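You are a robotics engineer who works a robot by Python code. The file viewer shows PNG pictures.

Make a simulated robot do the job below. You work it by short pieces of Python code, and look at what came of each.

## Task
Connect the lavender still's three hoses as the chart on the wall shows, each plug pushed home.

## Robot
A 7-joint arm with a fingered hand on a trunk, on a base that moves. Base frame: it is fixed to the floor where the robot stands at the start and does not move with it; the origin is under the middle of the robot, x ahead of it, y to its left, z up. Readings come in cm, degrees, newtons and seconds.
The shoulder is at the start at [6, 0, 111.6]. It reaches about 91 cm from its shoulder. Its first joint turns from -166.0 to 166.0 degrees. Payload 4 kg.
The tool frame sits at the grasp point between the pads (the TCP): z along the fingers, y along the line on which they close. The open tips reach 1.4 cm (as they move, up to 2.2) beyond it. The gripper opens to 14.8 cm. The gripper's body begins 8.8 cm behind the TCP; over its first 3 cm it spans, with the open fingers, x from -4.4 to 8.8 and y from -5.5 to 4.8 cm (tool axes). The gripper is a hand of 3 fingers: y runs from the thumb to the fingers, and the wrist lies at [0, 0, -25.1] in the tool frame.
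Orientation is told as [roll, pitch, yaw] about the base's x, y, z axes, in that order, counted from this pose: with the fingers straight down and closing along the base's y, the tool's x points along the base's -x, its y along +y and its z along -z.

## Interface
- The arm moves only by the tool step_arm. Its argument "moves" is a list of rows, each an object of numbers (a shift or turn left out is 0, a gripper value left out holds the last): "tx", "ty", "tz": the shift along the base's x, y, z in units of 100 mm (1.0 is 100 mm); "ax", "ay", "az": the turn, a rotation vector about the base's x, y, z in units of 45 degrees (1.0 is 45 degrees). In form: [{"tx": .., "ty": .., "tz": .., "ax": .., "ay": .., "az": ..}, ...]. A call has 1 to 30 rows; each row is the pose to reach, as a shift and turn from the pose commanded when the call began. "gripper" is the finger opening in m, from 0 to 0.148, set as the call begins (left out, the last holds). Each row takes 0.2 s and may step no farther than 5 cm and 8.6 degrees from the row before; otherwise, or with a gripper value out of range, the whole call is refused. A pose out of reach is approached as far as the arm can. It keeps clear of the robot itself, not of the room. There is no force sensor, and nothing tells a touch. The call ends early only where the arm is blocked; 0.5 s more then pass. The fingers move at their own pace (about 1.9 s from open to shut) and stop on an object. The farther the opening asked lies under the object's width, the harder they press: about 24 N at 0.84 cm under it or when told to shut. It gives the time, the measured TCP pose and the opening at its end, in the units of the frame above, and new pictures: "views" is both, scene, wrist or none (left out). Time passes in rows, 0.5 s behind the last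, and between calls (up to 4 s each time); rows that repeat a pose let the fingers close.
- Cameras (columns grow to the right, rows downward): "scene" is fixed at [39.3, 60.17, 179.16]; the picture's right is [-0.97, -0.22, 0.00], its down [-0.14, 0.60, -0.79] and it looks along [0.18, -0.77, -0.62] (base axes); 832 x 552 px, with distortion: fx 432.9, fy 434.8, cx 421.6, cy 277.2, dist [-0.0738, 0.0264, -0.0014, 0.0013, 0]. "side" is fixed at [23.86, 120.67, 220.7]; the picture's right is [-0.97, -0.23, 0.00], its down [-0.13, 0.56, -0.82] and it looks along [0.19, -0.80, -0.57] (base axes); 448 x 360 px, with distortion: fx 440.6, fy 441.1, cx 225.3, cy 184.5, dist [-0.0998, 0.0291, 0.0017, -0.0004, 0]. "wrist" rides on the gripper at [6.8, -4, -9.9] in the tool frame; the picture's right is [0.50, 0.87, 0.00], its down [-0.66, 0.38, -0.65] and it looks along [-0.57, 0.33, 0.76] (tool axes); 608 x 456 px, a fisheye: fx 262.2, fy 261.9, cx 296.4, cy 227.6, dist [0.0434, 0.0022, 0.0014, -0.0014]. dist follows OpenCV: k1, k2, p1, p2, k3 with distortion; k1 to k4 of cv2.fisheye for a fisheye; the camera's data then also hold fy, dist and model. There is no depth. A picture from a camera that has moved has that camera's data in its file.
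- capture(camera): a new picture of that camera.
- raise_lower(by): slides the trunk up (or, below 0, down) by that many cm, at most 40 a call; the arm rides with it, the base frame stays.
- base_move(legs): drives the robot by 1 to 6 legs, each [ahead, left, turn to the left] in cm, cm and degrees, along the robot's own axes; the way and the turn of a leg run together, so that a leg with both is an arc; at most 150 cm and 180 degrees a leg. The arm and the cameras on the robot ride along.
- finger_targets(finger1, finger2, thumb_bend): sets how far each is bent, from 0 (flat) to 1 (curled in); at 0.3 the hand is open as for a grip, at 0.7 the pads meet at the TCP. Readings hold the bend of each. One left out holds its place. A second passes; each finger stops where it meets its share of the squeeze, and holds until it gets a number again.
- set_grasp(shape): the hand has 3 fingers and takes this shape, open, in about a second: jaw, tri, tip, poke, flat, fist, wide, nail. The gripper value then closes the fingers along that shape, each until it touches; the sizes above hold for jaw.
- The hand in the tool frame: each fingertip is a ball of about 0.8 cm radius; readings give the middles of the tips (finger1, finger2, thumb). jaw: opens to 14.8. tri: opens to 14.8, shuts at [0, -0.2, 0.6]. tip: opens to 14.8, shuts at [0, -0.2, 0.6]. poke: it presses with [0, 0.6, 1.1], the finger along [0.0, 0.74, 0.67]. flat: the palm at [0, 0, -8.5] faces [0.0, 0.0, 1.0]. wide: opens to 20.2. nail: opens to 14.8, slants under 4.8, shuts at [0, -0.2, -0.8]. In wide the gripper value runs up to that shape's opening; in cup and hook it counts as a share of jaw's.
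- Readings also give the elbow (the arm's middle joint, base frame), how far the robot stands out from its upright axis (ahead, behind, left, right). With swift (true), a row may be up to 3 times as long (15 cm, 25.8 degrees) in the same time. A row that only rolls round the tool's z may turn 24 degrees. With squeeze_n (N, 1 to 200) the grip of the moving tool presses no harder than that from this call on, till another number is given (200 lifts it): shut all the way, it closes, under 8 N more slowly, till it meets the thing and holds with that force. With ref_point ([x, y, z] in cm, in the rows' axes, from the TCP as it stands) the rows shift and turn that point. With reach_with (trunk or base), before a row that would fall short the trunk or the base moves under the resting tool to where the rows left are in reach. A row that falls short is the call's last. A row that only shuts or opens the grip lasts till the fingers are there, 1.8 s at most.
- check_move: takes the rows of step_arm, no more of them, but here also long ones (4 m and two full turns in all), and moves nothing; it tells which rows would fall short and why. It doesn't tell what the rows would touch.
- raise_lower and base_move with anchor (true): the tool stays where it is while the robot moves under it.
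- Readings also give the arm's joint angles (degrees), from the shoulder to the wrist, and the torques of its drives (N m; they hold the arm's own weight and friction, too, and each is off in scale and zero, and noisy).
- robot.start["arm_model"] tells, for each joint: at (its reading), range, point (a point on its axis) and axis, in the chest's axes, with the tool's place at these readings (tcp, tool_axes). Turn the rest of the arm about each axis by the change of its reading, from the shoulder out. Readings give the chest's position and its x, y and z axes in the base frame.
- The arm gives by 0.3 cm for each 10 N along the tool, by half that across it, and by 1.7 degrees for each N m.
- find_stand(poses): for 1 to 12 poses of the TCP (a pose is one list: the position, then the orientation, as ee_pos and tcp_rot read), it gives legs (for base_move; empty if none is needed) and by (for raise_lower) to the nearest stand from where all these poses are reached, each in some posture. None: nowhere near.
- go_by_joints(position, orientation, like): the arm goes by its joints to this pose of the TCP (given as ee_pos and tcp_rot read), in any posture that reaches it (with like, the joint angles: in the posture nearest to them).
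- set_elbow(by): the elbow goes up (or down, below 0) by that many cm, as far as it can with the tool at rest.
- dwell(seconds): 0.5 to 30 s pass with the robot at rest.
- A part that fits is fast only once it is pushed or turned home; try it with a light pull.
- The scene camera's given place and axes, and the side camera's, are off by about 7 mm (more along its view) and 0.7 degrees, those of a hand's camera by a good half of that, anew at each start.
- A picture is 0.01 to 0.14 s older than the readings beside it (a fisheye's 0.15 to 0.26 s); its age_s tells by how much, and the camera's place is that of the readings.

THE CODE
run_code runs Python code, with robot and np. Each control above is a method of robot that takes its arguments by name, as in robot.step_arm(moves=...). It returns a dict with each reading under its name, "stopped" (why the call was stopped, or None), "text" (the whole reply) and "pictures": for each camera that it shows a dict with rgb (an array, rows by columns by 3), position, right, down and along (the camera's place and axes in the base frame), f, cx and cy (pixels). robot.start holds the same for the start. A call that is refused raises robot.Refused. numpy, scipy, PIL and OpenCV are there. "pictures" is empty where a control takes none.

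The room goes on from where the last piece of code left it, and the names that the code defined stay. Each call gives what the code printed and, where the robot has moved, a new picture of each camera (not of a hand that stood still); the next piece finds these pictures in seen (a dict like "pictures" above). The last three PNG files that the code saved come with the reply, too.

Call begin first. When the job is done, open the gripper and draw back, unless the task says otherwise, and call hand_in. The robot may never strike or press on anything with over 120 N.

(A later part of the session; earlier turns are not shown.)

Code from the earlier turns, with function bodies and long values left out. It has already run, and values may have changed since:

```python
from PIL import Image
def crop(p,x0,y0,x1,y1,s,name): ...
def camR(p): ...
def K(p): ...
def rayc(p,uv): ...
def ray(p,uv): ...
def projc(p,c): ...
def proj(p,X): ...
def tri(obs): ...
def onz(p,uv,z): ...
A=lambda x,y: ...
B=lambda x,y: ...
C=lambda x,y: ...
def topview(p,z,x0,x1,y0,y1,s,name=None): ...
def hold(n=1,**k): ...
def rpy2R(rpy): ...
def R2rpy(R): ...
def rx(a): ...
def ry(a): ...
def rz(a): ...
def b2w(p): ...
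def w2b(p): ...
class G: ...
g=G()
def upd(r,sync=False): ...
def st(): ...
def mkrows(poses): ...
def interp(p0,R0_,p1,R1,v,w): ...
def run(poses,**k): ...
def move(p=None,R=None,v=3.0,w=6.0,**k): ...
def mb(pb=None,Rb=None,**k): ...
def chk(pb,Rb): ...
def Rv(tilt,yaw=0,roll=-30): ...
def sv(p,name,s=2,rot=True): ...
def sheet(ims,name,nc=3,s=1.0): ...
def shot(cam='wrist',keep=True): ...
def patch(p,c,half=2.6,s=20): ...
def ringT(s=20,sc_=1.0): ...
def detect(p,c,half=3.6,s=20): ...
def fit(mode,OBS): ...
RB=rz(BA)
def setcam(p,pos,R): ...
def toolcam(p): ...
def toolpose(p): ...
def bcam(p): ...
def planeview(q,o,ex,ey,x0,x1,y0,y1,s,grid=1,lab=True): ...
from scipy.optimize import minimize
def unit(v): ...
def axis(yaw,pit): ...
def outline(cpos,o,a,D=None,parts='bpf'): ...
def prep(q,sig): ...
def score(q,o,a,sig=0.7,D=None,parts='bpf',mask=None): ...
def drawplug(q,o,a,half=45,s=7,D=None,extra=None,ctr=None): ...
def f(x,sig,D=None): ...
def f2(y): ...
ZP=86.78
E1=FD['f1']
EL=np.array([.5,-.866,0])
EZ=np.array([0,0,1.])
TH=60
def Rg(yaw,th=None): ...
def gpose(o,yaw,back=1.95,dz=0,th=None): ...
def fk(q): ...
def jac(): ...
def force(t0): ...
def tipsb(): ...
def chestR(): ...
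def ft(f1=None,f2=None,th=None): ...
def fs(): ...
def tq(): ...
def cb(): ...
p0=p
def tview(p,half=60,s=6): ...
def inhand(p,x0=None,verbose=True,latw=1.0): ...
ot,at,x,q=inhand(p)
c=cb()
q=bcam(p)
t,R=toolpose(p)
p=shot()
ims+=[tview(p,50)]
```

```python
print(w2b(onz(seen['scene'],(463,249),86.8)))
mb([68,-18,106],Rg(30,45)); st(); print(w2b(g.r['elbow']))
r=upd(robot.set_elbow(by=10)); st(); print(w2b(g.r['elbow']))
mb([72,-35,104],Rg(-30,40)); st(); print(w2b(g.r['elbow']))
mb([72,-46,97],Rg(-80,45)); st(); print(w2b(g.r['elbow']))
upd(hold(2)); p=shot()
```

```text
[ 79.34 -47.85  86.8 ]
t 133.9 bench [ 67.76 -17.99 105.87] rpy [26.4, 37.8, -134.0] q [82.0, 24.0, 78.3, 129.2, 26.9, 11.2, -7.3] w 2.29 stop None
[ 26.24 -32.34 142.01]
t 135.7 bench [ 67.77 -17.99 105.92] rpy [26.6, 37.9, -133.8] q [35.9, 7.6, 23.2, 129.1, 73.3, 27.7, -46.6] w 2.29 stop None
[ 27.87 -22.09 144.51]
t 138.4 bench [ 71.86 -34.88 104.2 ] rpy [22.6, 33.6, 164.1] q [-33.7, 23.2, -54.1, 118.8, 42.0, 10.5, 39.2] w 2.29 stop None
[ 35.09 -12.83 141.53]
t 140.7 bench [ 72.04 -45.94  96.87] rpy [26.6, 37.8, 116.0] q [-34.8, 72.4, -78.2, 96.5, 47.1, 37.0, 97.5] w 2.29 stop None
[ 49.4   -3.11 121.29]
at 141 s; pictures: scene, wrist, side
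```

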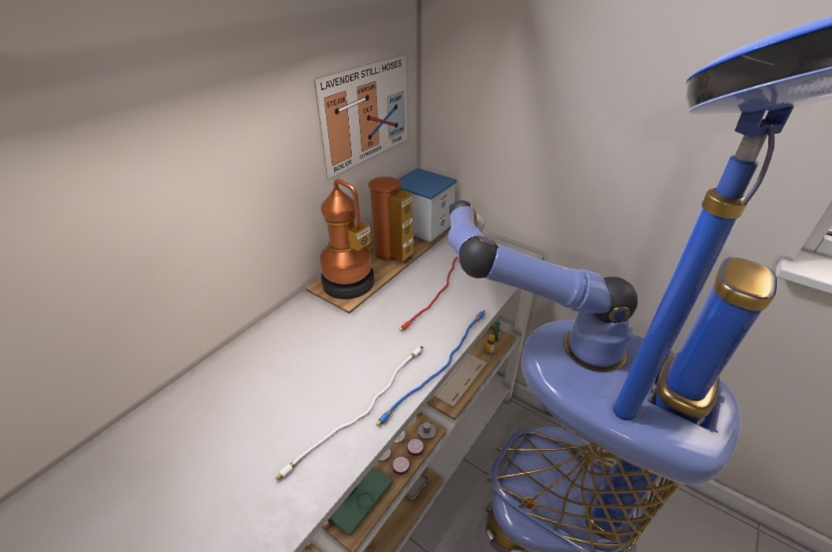

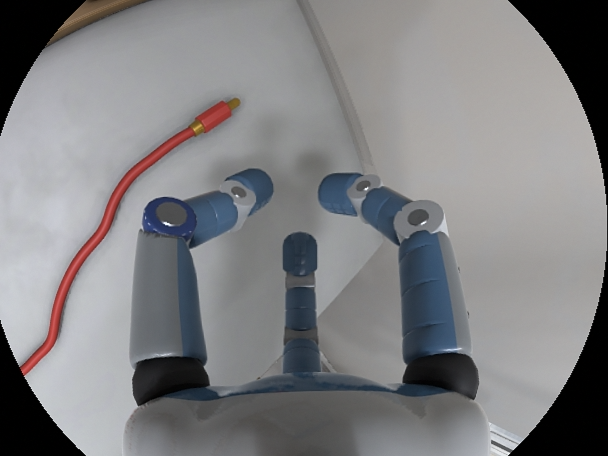

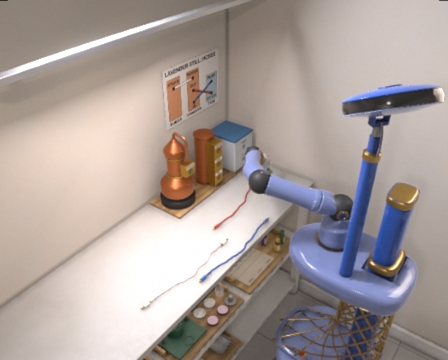

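```python
def refine(Qs,o,yaw,free_z=False):
    def f(x,sig): return -sum(score(q,np.array([x[0],x[1],ZP]),axis(x[2]*10,0),sig) for q in Qs)
    x=np.array([o[0],o[1],yaw/10])
    for sig in (2,1.2,0.7): 
        s=minimize(f,x,args=(sig,),method='Nelder-Mead',options=dict(initial_simplex=np.vstack([x,x+np.diag([.1,.1,.3])]),xatol=.003,fatol=.003)); x=s.x
    print('plug',x[:2],x[2]*10,'score',-s.fun/len(Qs))
    return np.array([x[0],x[1],ZP]),x[2]*10
def locate(p,tip,fer):
    q=bcam(p); A_=onz(q,tip,ZP); B_=onz(q,fer,ZP); d=A_-B_; print('len',np.linalg.norm(d))
    yaw=np.degrees(np.arctan2(d[1],d[0])); o=(A_+B_)/2+unit(d)*0.9
    return refine([q],o,yaw)
o,yaw=locate(p,(238,102),(198,127)); ims=[drawplug(bcam(p),o,axis(yaw,0),half=50,s=6)]
P,R=gpose(o,yaw,dz=2.2); chk(P,R)
mb(P+[0,0,5],R); st(); print(w2b(g.r['elbow']))
ft(0.63,0.62,0.62)
mb(P,R,v=1.5); upd(hold(2)); st(); fs(); print(w2b(g.r['elbow']))
p=shot(); ims+=[drawplug(bcam(p),o,axis(yaw,0),half=50,s=6)]
o2,yaw2=refine([bcam(p)],o,yaw); ims+=[drawplug(bcam(p),o2,axis(yaw2,0),half=50,s=6)]
sheet(ims,'a.png',3)
```

```text
len 4.123726263842694
plug [ 78.3  -49.86] -85.41799882906727 score 18.352666982704953
every row is in reach
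fingertips at the last pose, as now bent (base frame): [[52.9, -75.8, 91.3], [51.3, -73.6, 88.6], [55.4, -75.0, 88.6]]
t 142.3 bench [ 78.28 -47.91  94.72] rpy [40.9, 48.6, 120.6] q [-29.9, 93.0, -86.9, 76.1, 42.2, 45.1, 122.1] w 2.29 stop None
[ 51.79  -5.06 109.72]
t 144.9 bench [ 78.09 -47.8   89.9 ] rpy [40.7, 48.7, 120.8] q [-29.5, 98.6, -86.0, 74.5, 45.2, 44.0, 125.2] w 2.29 stop None
bend [0.63, 0.62, 0.62] e1 [ 2.04 -1.16 -1.1 ] el [ 0.05 -1.94  2.02] z [0.63 0.53 0.65] tipz [91.35 88.63 88.63]
[ 51.37  -5.44 106.52]
plug [ 78.2  -49.87] -84.25050252635626 score 12.417412686812645
at 145 s; pictures: scene, wrist, side, a.png
```

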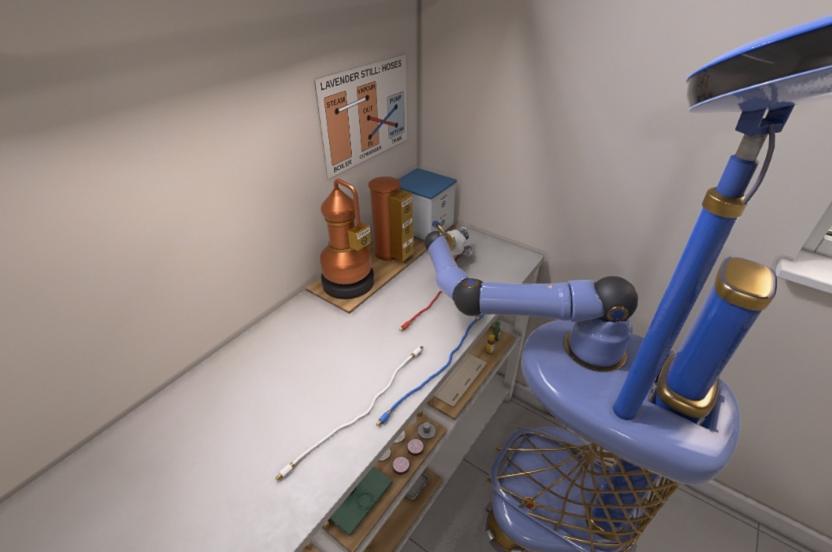

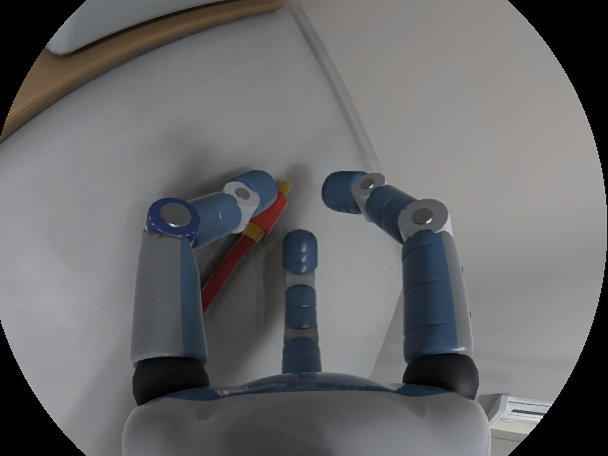

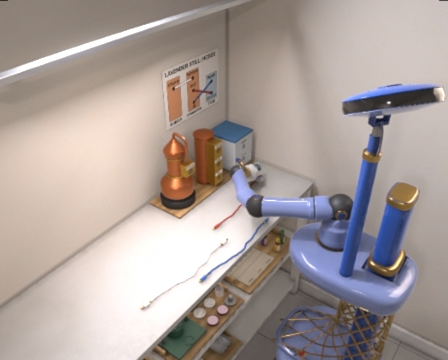

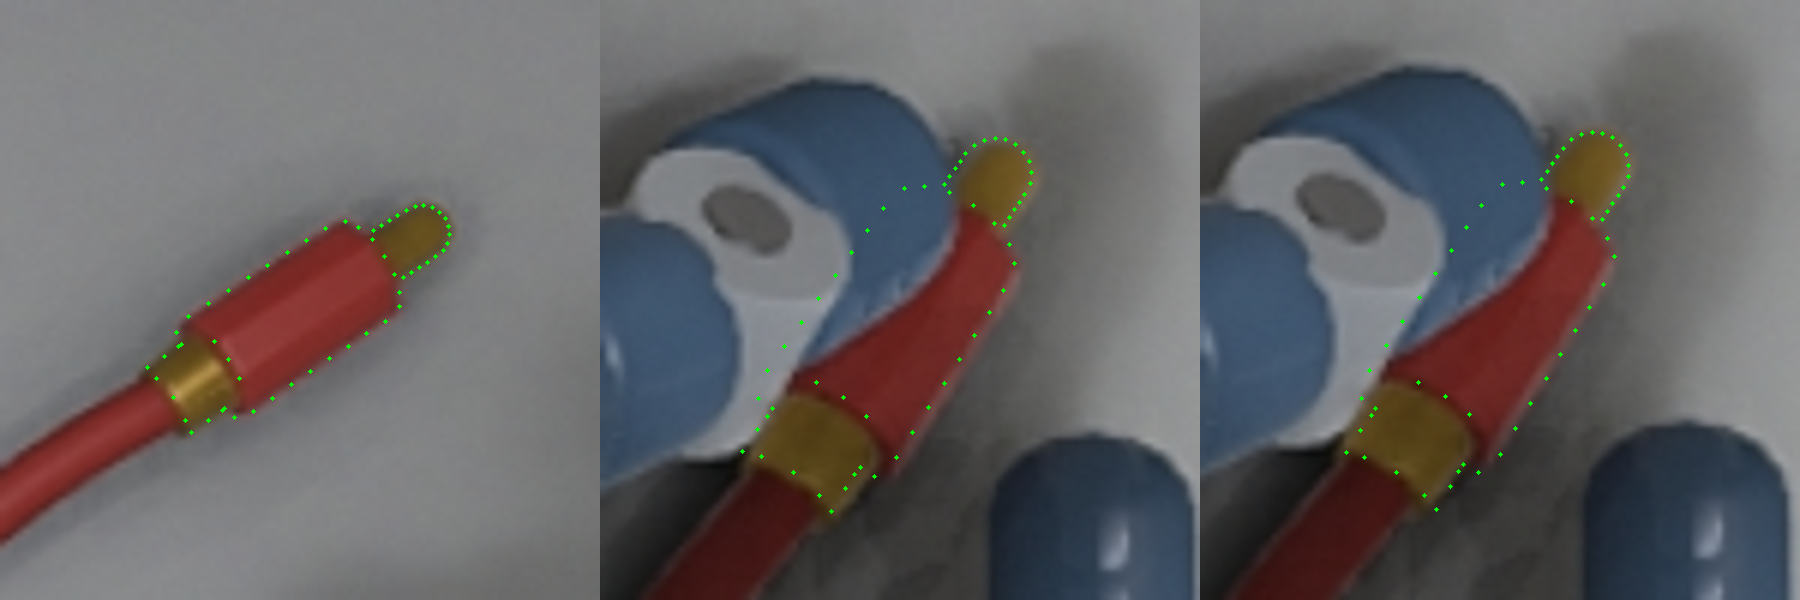

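```python
def settle(P,axes=(1,1,1),n=2,tol=0.08):
    for i in range(n):
        p=shot(keep=False); t,R=toolpose(p); e=(np.array(P)-w2b(t))*np.array(axes)
        if np.linalg.norm(e)<tol: break
        mb(cb()+e*0.8)
def pick(o,yaw,back=2.05,f1=0.63,th=None):
    P,R=gpose(o,yaw,back=back,dz=1.2,th=th)
    mb(P,R,v=0.8); settle(P,(1,1,0),1)
    ft(f1,0.628,0.628)
    mb(cb()+[0,0,-0.3],v=0.3); t0=tq()
    for i in range(9):
        mb(cb()+[0,0,-0.17]); F=force(t0)
        if F[2]<-3: break
    print('down',cb(),w2b(g.p),tipsb()[1:,2],F)
    pa=shot()
    ft(None,0.72,0.695); fs(); ft(f1); fs()
    pb=shot()
    return pa,pb
r=upd(robot.set_elbow(by=10)); st(); print(w2b(g.r['elbow']))
o=(o+o2)/2; yaw=(yaw+yaw2)/2
pa,pb=pick(o,yaw)
mb(cb()+[0,0,1],v=0.5); mb(cb()+[0,0,3],v=1); upd(hold(2)); fs()
p=shot(); ot,at,x,q=inhand(p)
sheet([drawplug(bcam(pa),o,axis(yaw,0),half=50,s=6),drawplug(bcam(pb),o,axis(yaw,0),half=50,s=6),drawplug(q,ot,at,half=50,s=6)],'a.png',3)
```

```text
t 146.3 bench [ 78.11 -47.78  89.92] rpy [40.7, 48.8, 120.7] q [-23.0, 81.2, -57.8, 73.6, -5.4, 36.5, 157.0] w 2.29 stop None
[ 52.77  -8.53 116.54]
down [ 78.1  -47.94  87.83] [ 78.05 -47.8   88.17] [86.92 86.9 ] [ 0.91 -0.47 -7.17]
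bend [0.63, 0.64, 0.69] e1 [ 2.04 -0.84 -0.8 ] el [ 0.05 -1.51  1.29] z [0.63 0.99 0.92] tipz [89.38 86.7  86.78]
bend [0.63, 0.6, 0.68] e1 [ 2.04 -0.61 -0.92] el [ 0.05 -1.92  1.61] z [0.63 1.41 0.94] tipz [89.57 86.88 86.86]
bend [0.63, 0.59, 0.7] e1 [ 2.04 -0.77 -1.11] el [ 0.05 -2.04  1.93] z [0.63 1.47 1.28] tipz [93.23 90.37 90.18]
inhand fwd,left,up [ 1.3  -0.05 -0.4 ] yaw,pitch [-2.81 12.01] score 4.01588555730897 top finger rel shoulder [-0.46  0.16  3.35]
at 157 s; pictures: scene, wrist, side, a.png
```

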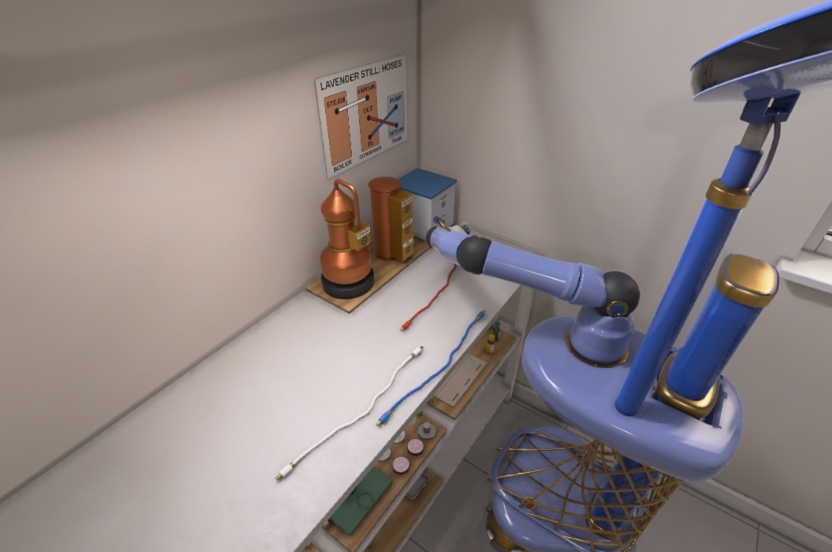

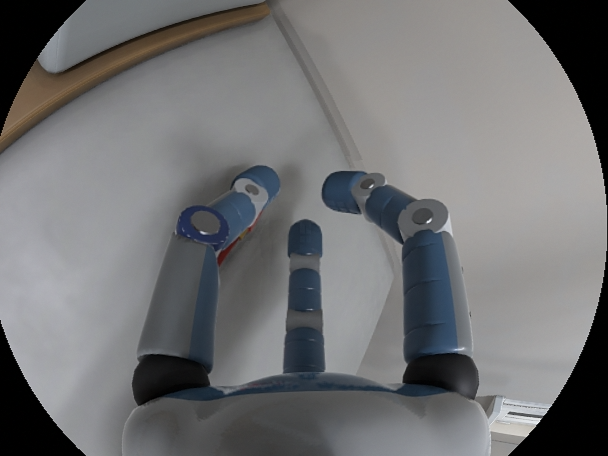

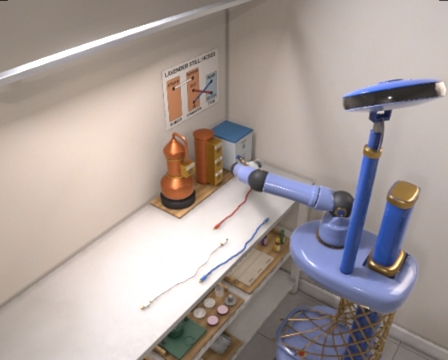

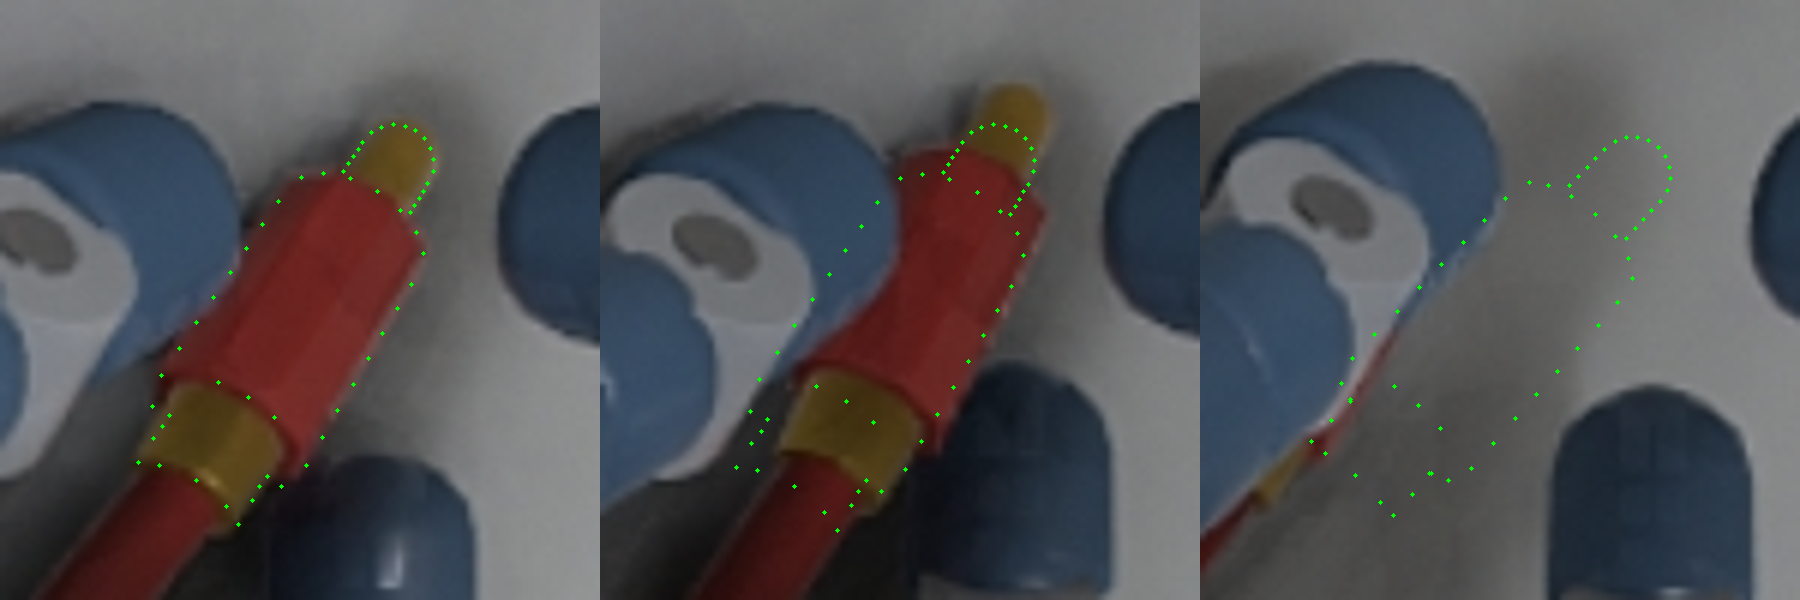

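```python
upd(hold(3,gripper=0.03)); fs()
mb(cb()+[-3,0,3]); upd(hold(2)); p=shot()
o,yaw=refine([bcam(p)],o+axis(yaw,0)*0.35,yaw); ims=[drawplug(bcam(p),o,axis(yaw,0),half=50,s=6)]
def predown(o,yaw,back=2.0,f1=0.643,th=None):
    P,R=gpose(o,yaw,back=back,dz=3,th=th); mb(P,R,v=1.5)
    ft(f1,0.62,0.62)
    P,R=gpose(o,yaw,back=back,dz=1.5,th=th)
    mb(P,R,v=0.8); settle(P,(1,1,0),1)
    mb(cb()+[0,0,-0.7],v=0.35)
    ft(None,0.645,0.643); fs(); t0=tq()
    for i in range(12):
        mb(cb()+[0,0,-0.1]); F=force(t0); print('  ',cb(),w2b(g.p),tipsb()[1:,2],F)
        if F[2]<-1.3: break
    mb(cb()+[0,0,0.08]); print('down',cb(),w2b(g.p),tipsb()[1:,2],force(t0)); g.t0=t0
    return shot()
pa=predown(o,yaw)
ims+=[drawplug(bcam(pa),o,axis(yaw,0),half=50,s=6)]
sheet(ims,'a.png',2)
```

```text
bend [0.62, 0.62, 0.62] e1 [ 2.25 -1.15 -1.15] el [ 0.01 -2.09  1.99] z [0.64 0.55 0.52] tipz [93.4  90.49 90.52]
plug [ 78.34 -50.22] -80.54335761506539 score 13.372918255013241
bend [0.64, 0.64, 0.64] e1 [ 1.88 -1.01 -1.02] el [ 0.1  -1.68  1.64] z [0.65 0.61 0.59] tipz [89.91 87.43 87.42]
   [ 78.   -48.19  88.48] [ 78.01 -48.12  88.51] [87.34 87.33] [ 0.58 -0.44 -0.4 ]
   [ 78.   -48.19  88.38] [ 77.85 -48.05  88.4 ] [87.23 87.22] [ 0.14 -0.17  0.29]
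   [ 78.   -48.19  88.28] [ 78.02 -47.98  88.07] [86.9  86.89] [ 0.44 -0.6  -0.64]
   [ 78.   -48.19  88.18] [ 77.88 -47.93  88.1 ] [86.93 86.92] [-0.4   0.26  0.09]
   [ 78.   -48.19  88.08] [ 77.87 -47.95  88.1 ] [86.93 86.92] [-0.01  0.1  -0.01]
   [ 78.   -48.19  87.98] [ 77.91 -48.14  88.01] [86.84 86.83] [-0.98  0.98 -1.34]
down [ 78.   -48.19  88.06] [ 77.93 -48.04  87.98] [86.86 86.77] [-0.21  0.26 -0.06]
at 168 s; pictures: scene, wrist, side, a.png
```

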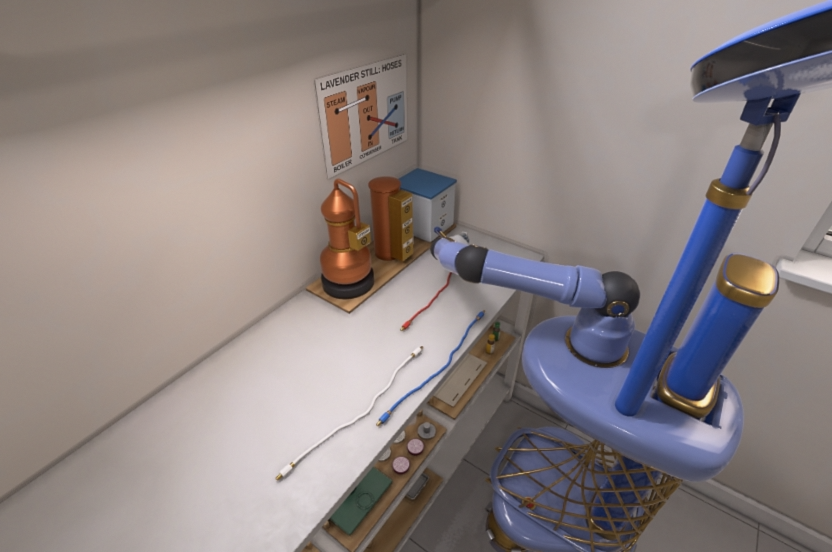

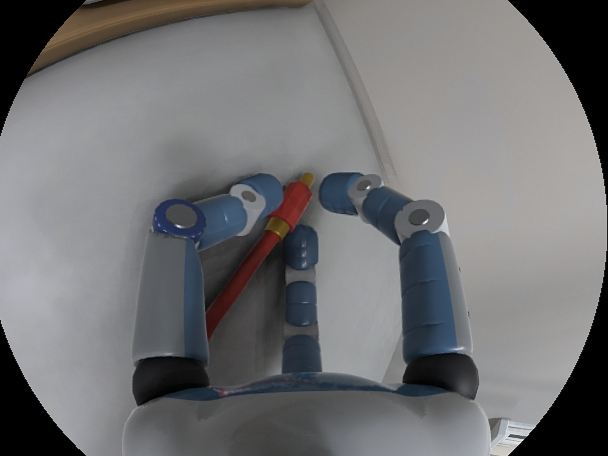

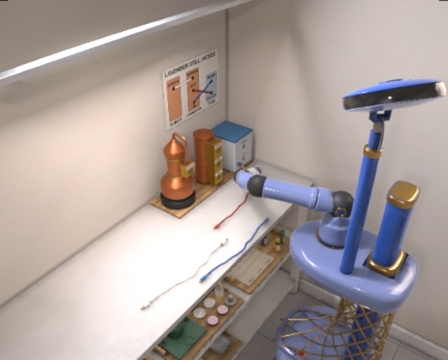

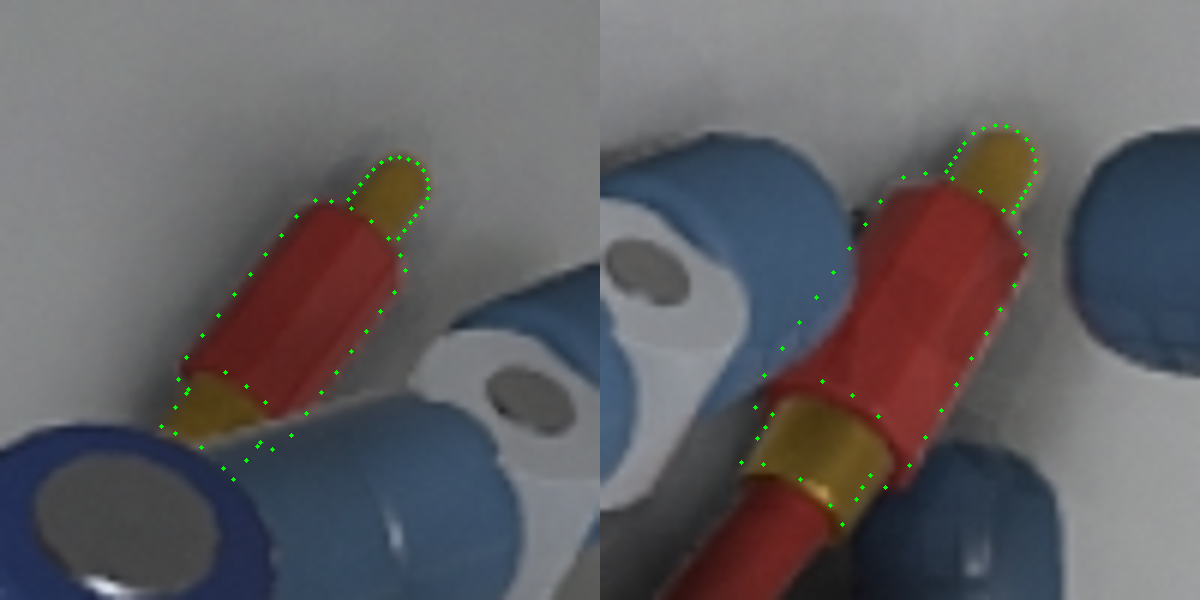

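```python
def pinch():
    ft(None,0.72,0.72); fs(); print(force(g.t0)); pb=shot()
    mb(cb()+[0,0,1],v=0.5); mb(cb()+[0,0,3],v=1); upd(hold(2)); fs()
    p=shot(); g.ot,g.at,g.x,q=inhand(p)
    return [tview(pb,50),drawplug(q,g.ot,g.at,half=50,s=6)]
sheet(pinch(),'a.png',2)
```

```text
bend [0.64, 0.62, 0.7] e1 [ 1.88 -0.35 -0.14] el [ 0.1  -2.26  0.18] z [0.65 1.04 0.38] tipz [89.24 87.11 87.62]
[ 0.11 -0.16  0.16]
bend [0.64, 0.6, 0.77] e1 [ 1.82 -0.61  0.11] el [-0.05 -2.4  -0.05] z [0.57 1.08 0.22] tipz [93.33 90.97 92.03]
inhand fwd,left,up [ 1.65  0.08 -0.76] yaw,pitch [  2.42 -14.26] score 10.155717080183248 top finger rel shoulder [-0.69  1.09  2.59]
at 172 s; pictures: scene, wrist, side, a.png
```

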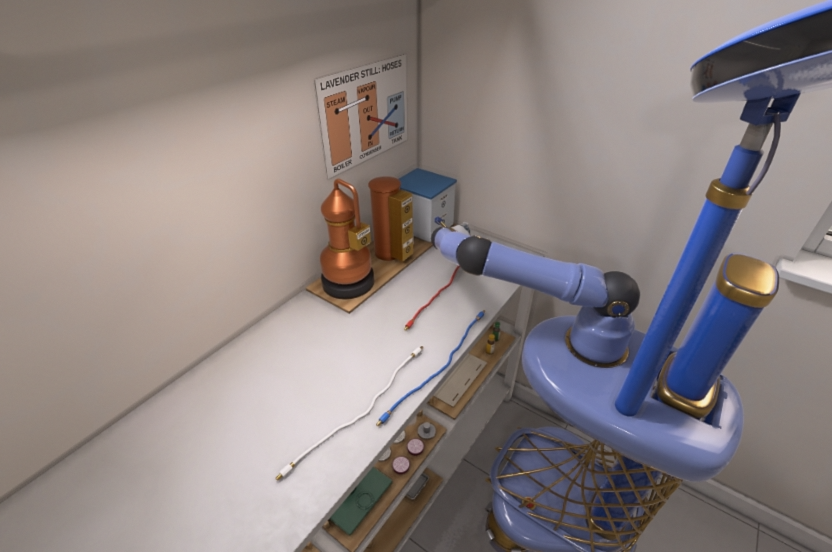

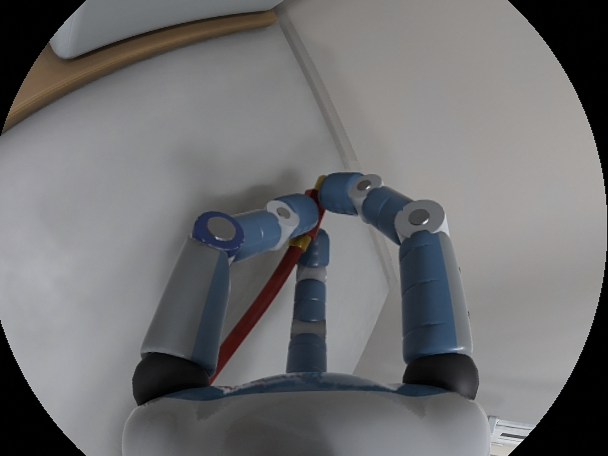

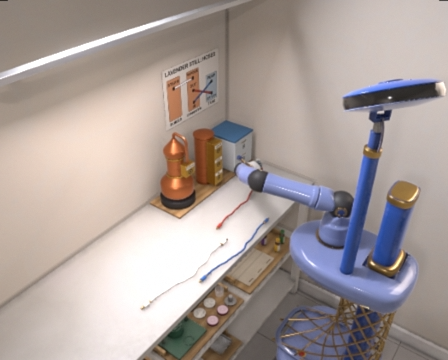

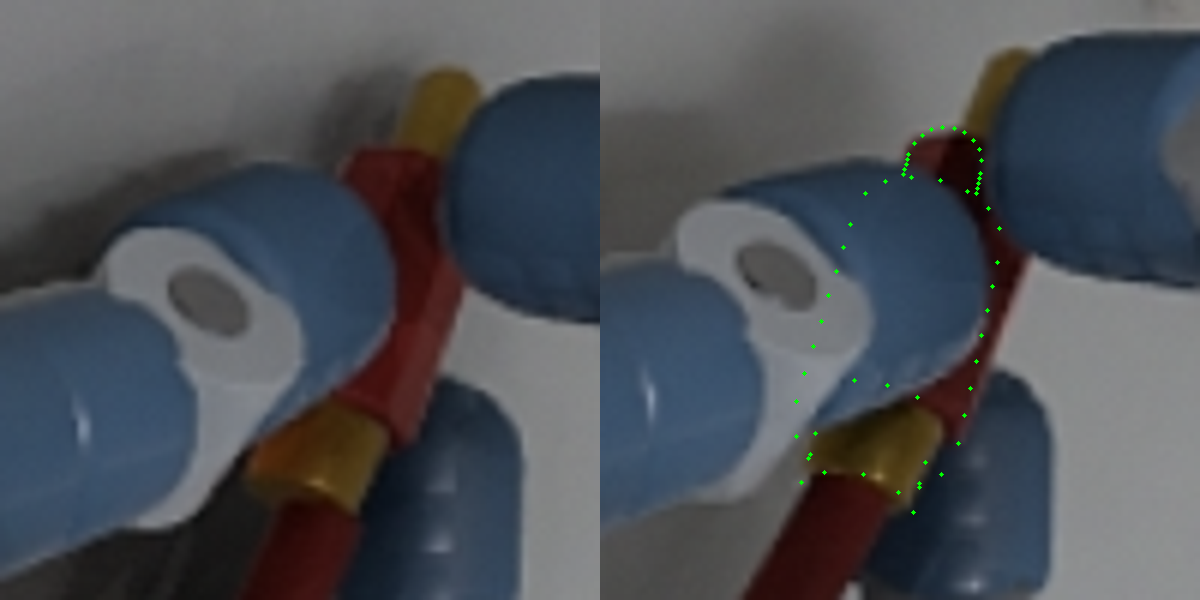

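```python
mb(cb()+[0,0,-3.6],v=0.8); fs()
ft(None,0.61,0.61); upd(hold(3,gripper=0.034)); fs()
mb(cb()+[0,0,3],v=1.5); mb(cb()+[-4,0,3]); upd(hold(2)); p=shot()
sv(p,'a.png')
```

```text
bend [0.64, 0.6, 0.77] e1 [ 1.82 -0.61  0.11] el [-0.05 -2.4  -0.05] z [0.57 1.08 0.22] tipz [89.9  87.54 88.6 ]
bend [0.61, 0.61, 0.61] e1 [ 2.4  -1.2  -1.28] el [ 0.01 -2.07  2.19] z [0.59 0.55 0.59] tipz [90.28 87.18 87.09]
at 177 s; pictures: scene, wrist, side, a.png
```

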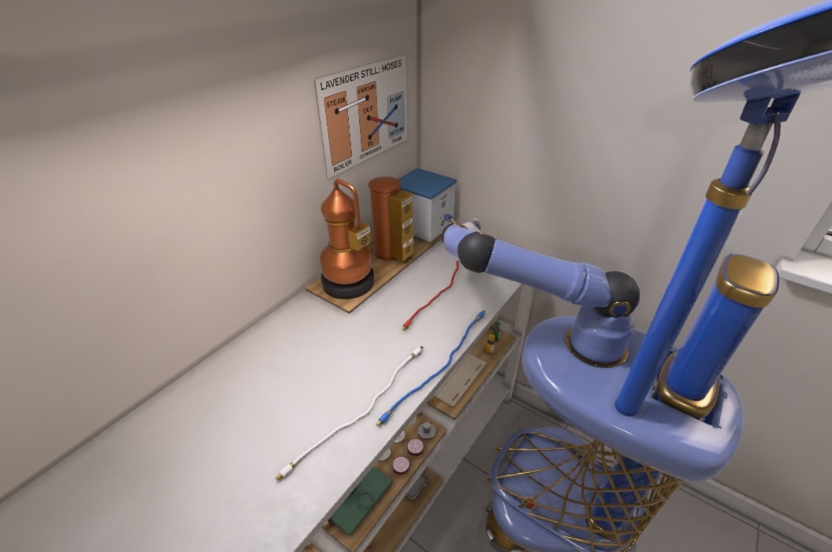

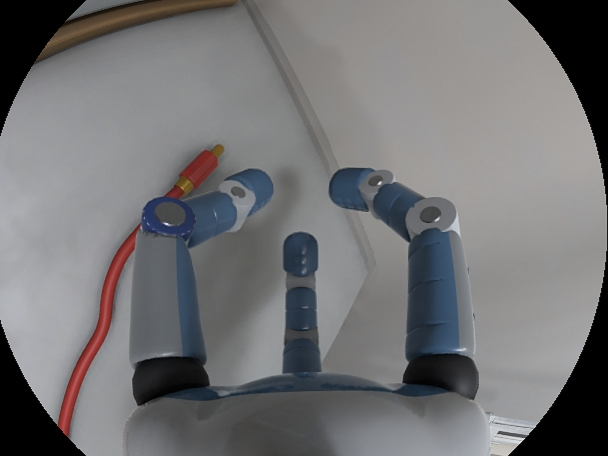

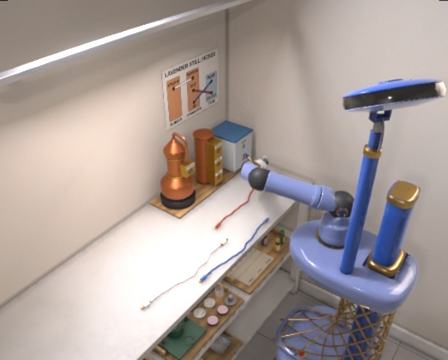

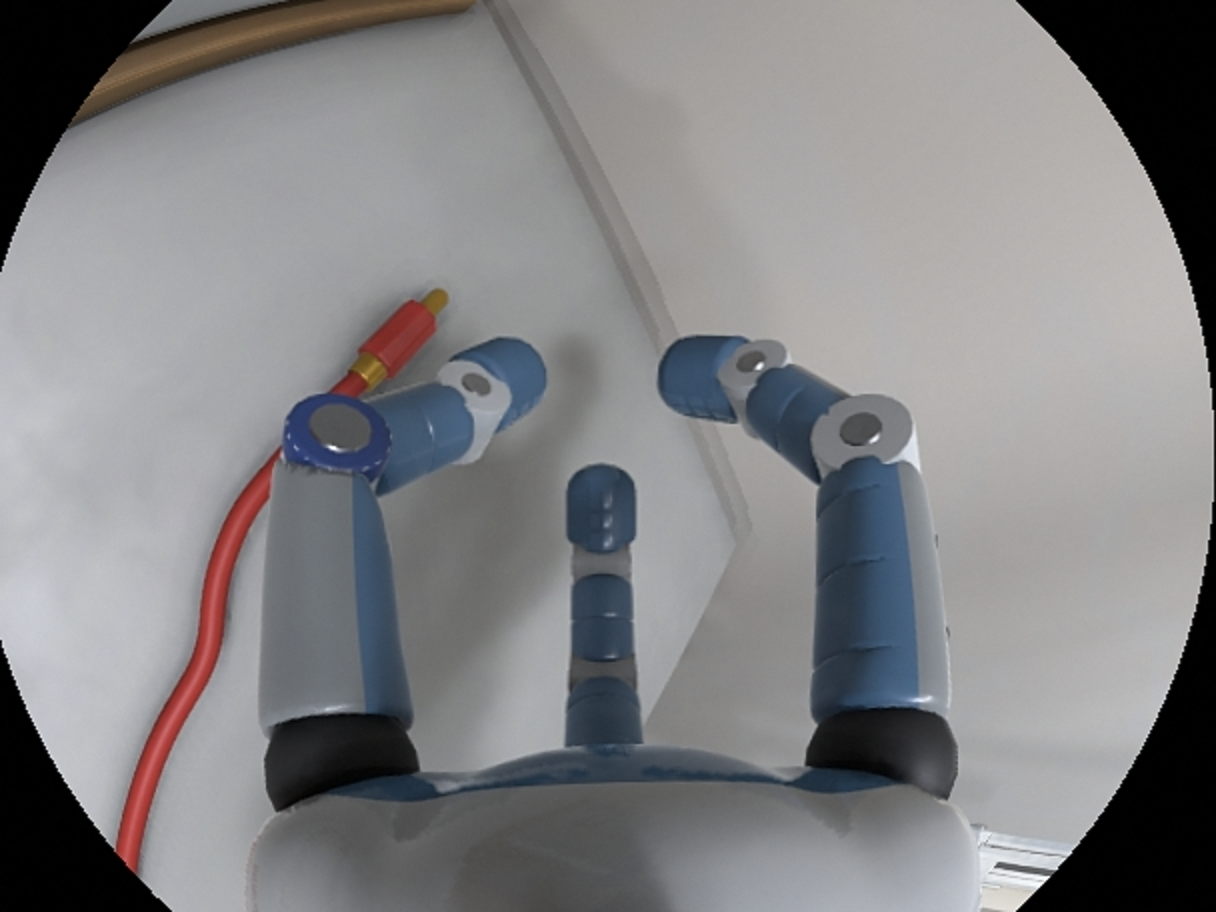

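```python
o,yaw=locate(p,(222,146),(185,185)); ims=[drawplug(bcam(p),o,axis(yaw,0),half=50,s=6)]
def predown(o,yaw,back=2.0,f1=0.643,th=None):
    P,R=gpose(o,yaw,back=back,dz=3,th=th); mb(P,R,v=1.5)
    ft(f1,0.62,0.62)
    P,R=gpose(o,yaw,back=back,dz=1.5,th=th)
    mb(P,R,v=0.8); settle(P,(1,1,0),1)
    mb(cb()+[0,0,-0.7],v=0.35)
    ft(None,0.645,0.643); mb(cb()+[0,0,-0.1]); t0=tq()
    for i in range(12):
        mb(cb()+[0,0,-0.1]); F=force(t0)
        if F[2]<-1.3: break
    mb(cb()+[0,0,0.08]); print('down',i,cb(),w2b(g.p),tipsb()[1:,2],force(t0)); g.t0=t0
    return shot()
pa=predown(o,yaw); ims+=[tview(pa,50)]
for a,b in [(0.66,0.66),(0.675,0.67),(0.69,0.68),(0.705,0.68)]:
    ft(None,a,b); upd(hold(2)); fs(); print(force(g.t0)); ims.append(tview(shot(),50))
sheet(ims,'a.png',3)
```

```text
len 4.322180371160879
plug [ 77.97 -50.35] -81.16941648823234 score 18.245778338023204
down 5 [ 77.57 -48.31  87.96] [ 77.41 -48.24  88.  ] [87.02 86.81] [-0.74  1.24 -1.49]
bend [0.64, 0.68, 0.62] e1 [ 1.82 -0.87 -1.05] el [ 0.09 -1.09  1.77] z [0.58 0.45 0.43] tipz [89.24 86.97 86.82]
[-1.05  1.2   0.11]
bend [0.64, 0.67, 0.68] e1 [ 1.82 -0.31 -0.74] el [ 0.09 -1.4   1.21] z [0.58 0.59 0.76] tipz [89.24 87.39 86.93]
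[-0.67  0.2   0.01]
bend [0.64, 0.66, 0.68] e1 [ 1.82 -0.8  -0.85] el [ 0.09 -1.15  1.38] z [0.58 0.78 0.77] tipz [89.28 86.91 86.86]
[-0.93  0.87 -0.97]
bend [0.64, 0.73, 0.68] e1 [ 1.82  0.91 -0.52] el [ 0.09 -0.64  0.91] z [0.58 0.42 0.56] tipz [89.08 88.37 87.06]
[-0.81  0.68  0.88]
at 195 s; pictures: scene, wrist, side, a.png
```

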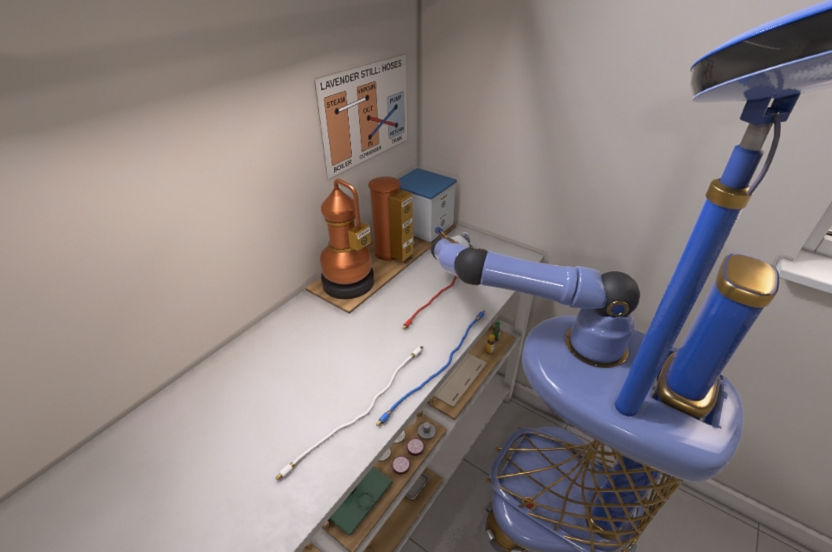

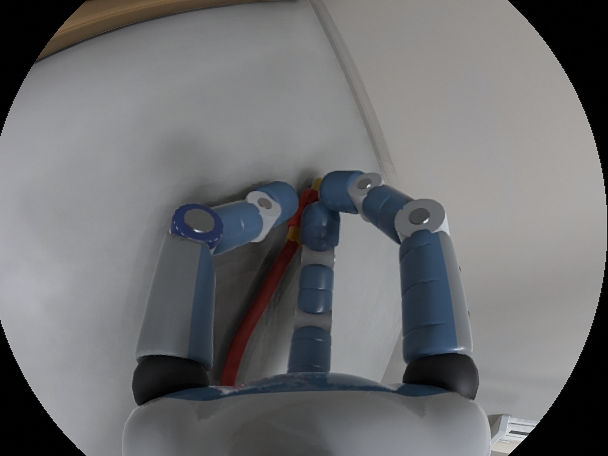

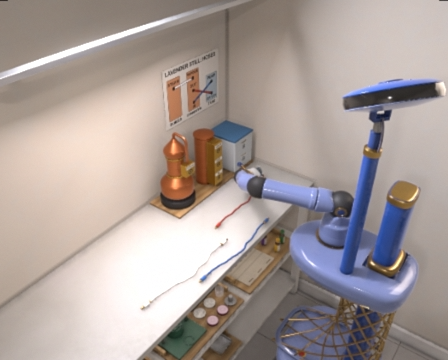

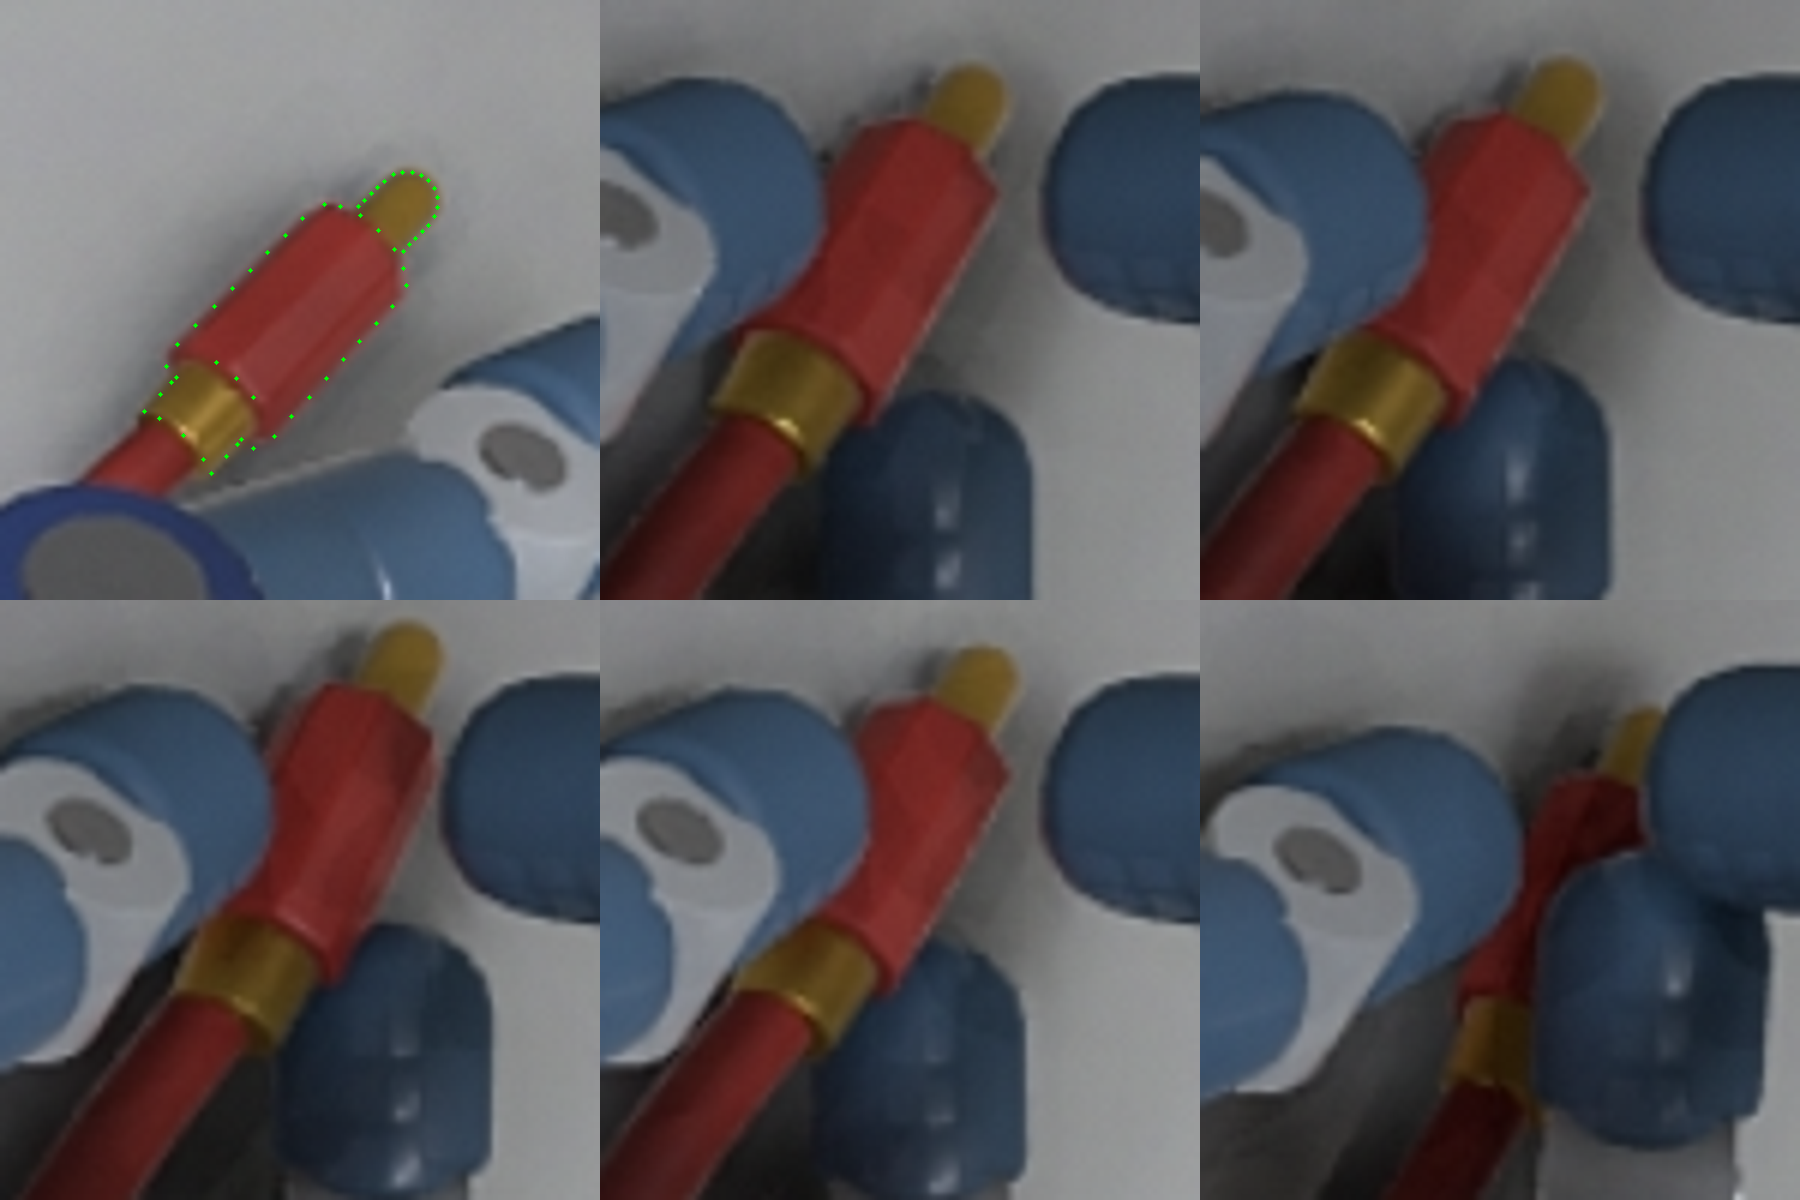

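```python
upd(hold(3,gripper=0.034)); fs()
mb(cb()+[0,0,3],v=1.5); mb(cb()+[-4,0,3]); upd(hold(2,squeeze_n=10)); p=shot()
def autoloc(p,o,yaw,rng=1.5,dy=20):
    q=bcam(p); c=[]
    for du in np.arange(-rng,rng+.01,0.3):
        for dv in np.arange(-rng,rng+.01,0.3):
            for a in np.arange(-dy,dy+1,10):
                oo=o+[du,dv,0]; c.append((score(q,oo,axis(yaw+a,0),2.0),du,dv,a))
    c.sort(reverse=True); _,du,dv,a=c[0]
    return refine([q],o+[du,dv,0],yaw+a)
o,yaw=autoloc(p,o,yaw,1.2); ims=[drawplug(bcam(p),o,axis(yaw,0),half=50,s=6)]
pa=predown(o,yaw); ims+=[tview(pa,50)]
ft(None,0.72,0.72); fs(); print(force(g.t0)); ims.append(tview(shot(),50))
upd(hold(5)); fs(); ims.append(tview(shot(),50))
sheet(ims,'a.png',2)
```

```text
bend [0.61, 0.62, 0.61] e1 [ 2.51 -0.63 -1.24] el [-0.04 -2.51  2.11] z [0.61 0.3  0.62] tipz [90.17 87.62 86.9 ]
plug [ 77.08 -48.82] -83.01915087097926 score 3.3269433026205903
down 1 [ 76.9  -46.79  88.36] [ 76.63 -46.57  88.32] [87.42 87.18] [ 1.05 -1.3  -0.88]
bend [0.64, 0.7, 0.71] e1 [ 1.96 -0.34 -0.26] el [-0.06 -0.73  0.49] z [0.63 0.5  0.53] tipz [89.72 87.79 87.85]
[-0.55 -0.38  1.15]
bend [0.64, 0.7, 0.71] e1 [ 1.96 -0.34 -0.26] el [-0.06 -0.73  0.49] z [0.63 0.5  0.53] tipz [89.72 87.79 87.85]
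at 208 s; pictures: scene, wrist, side, a.png
```

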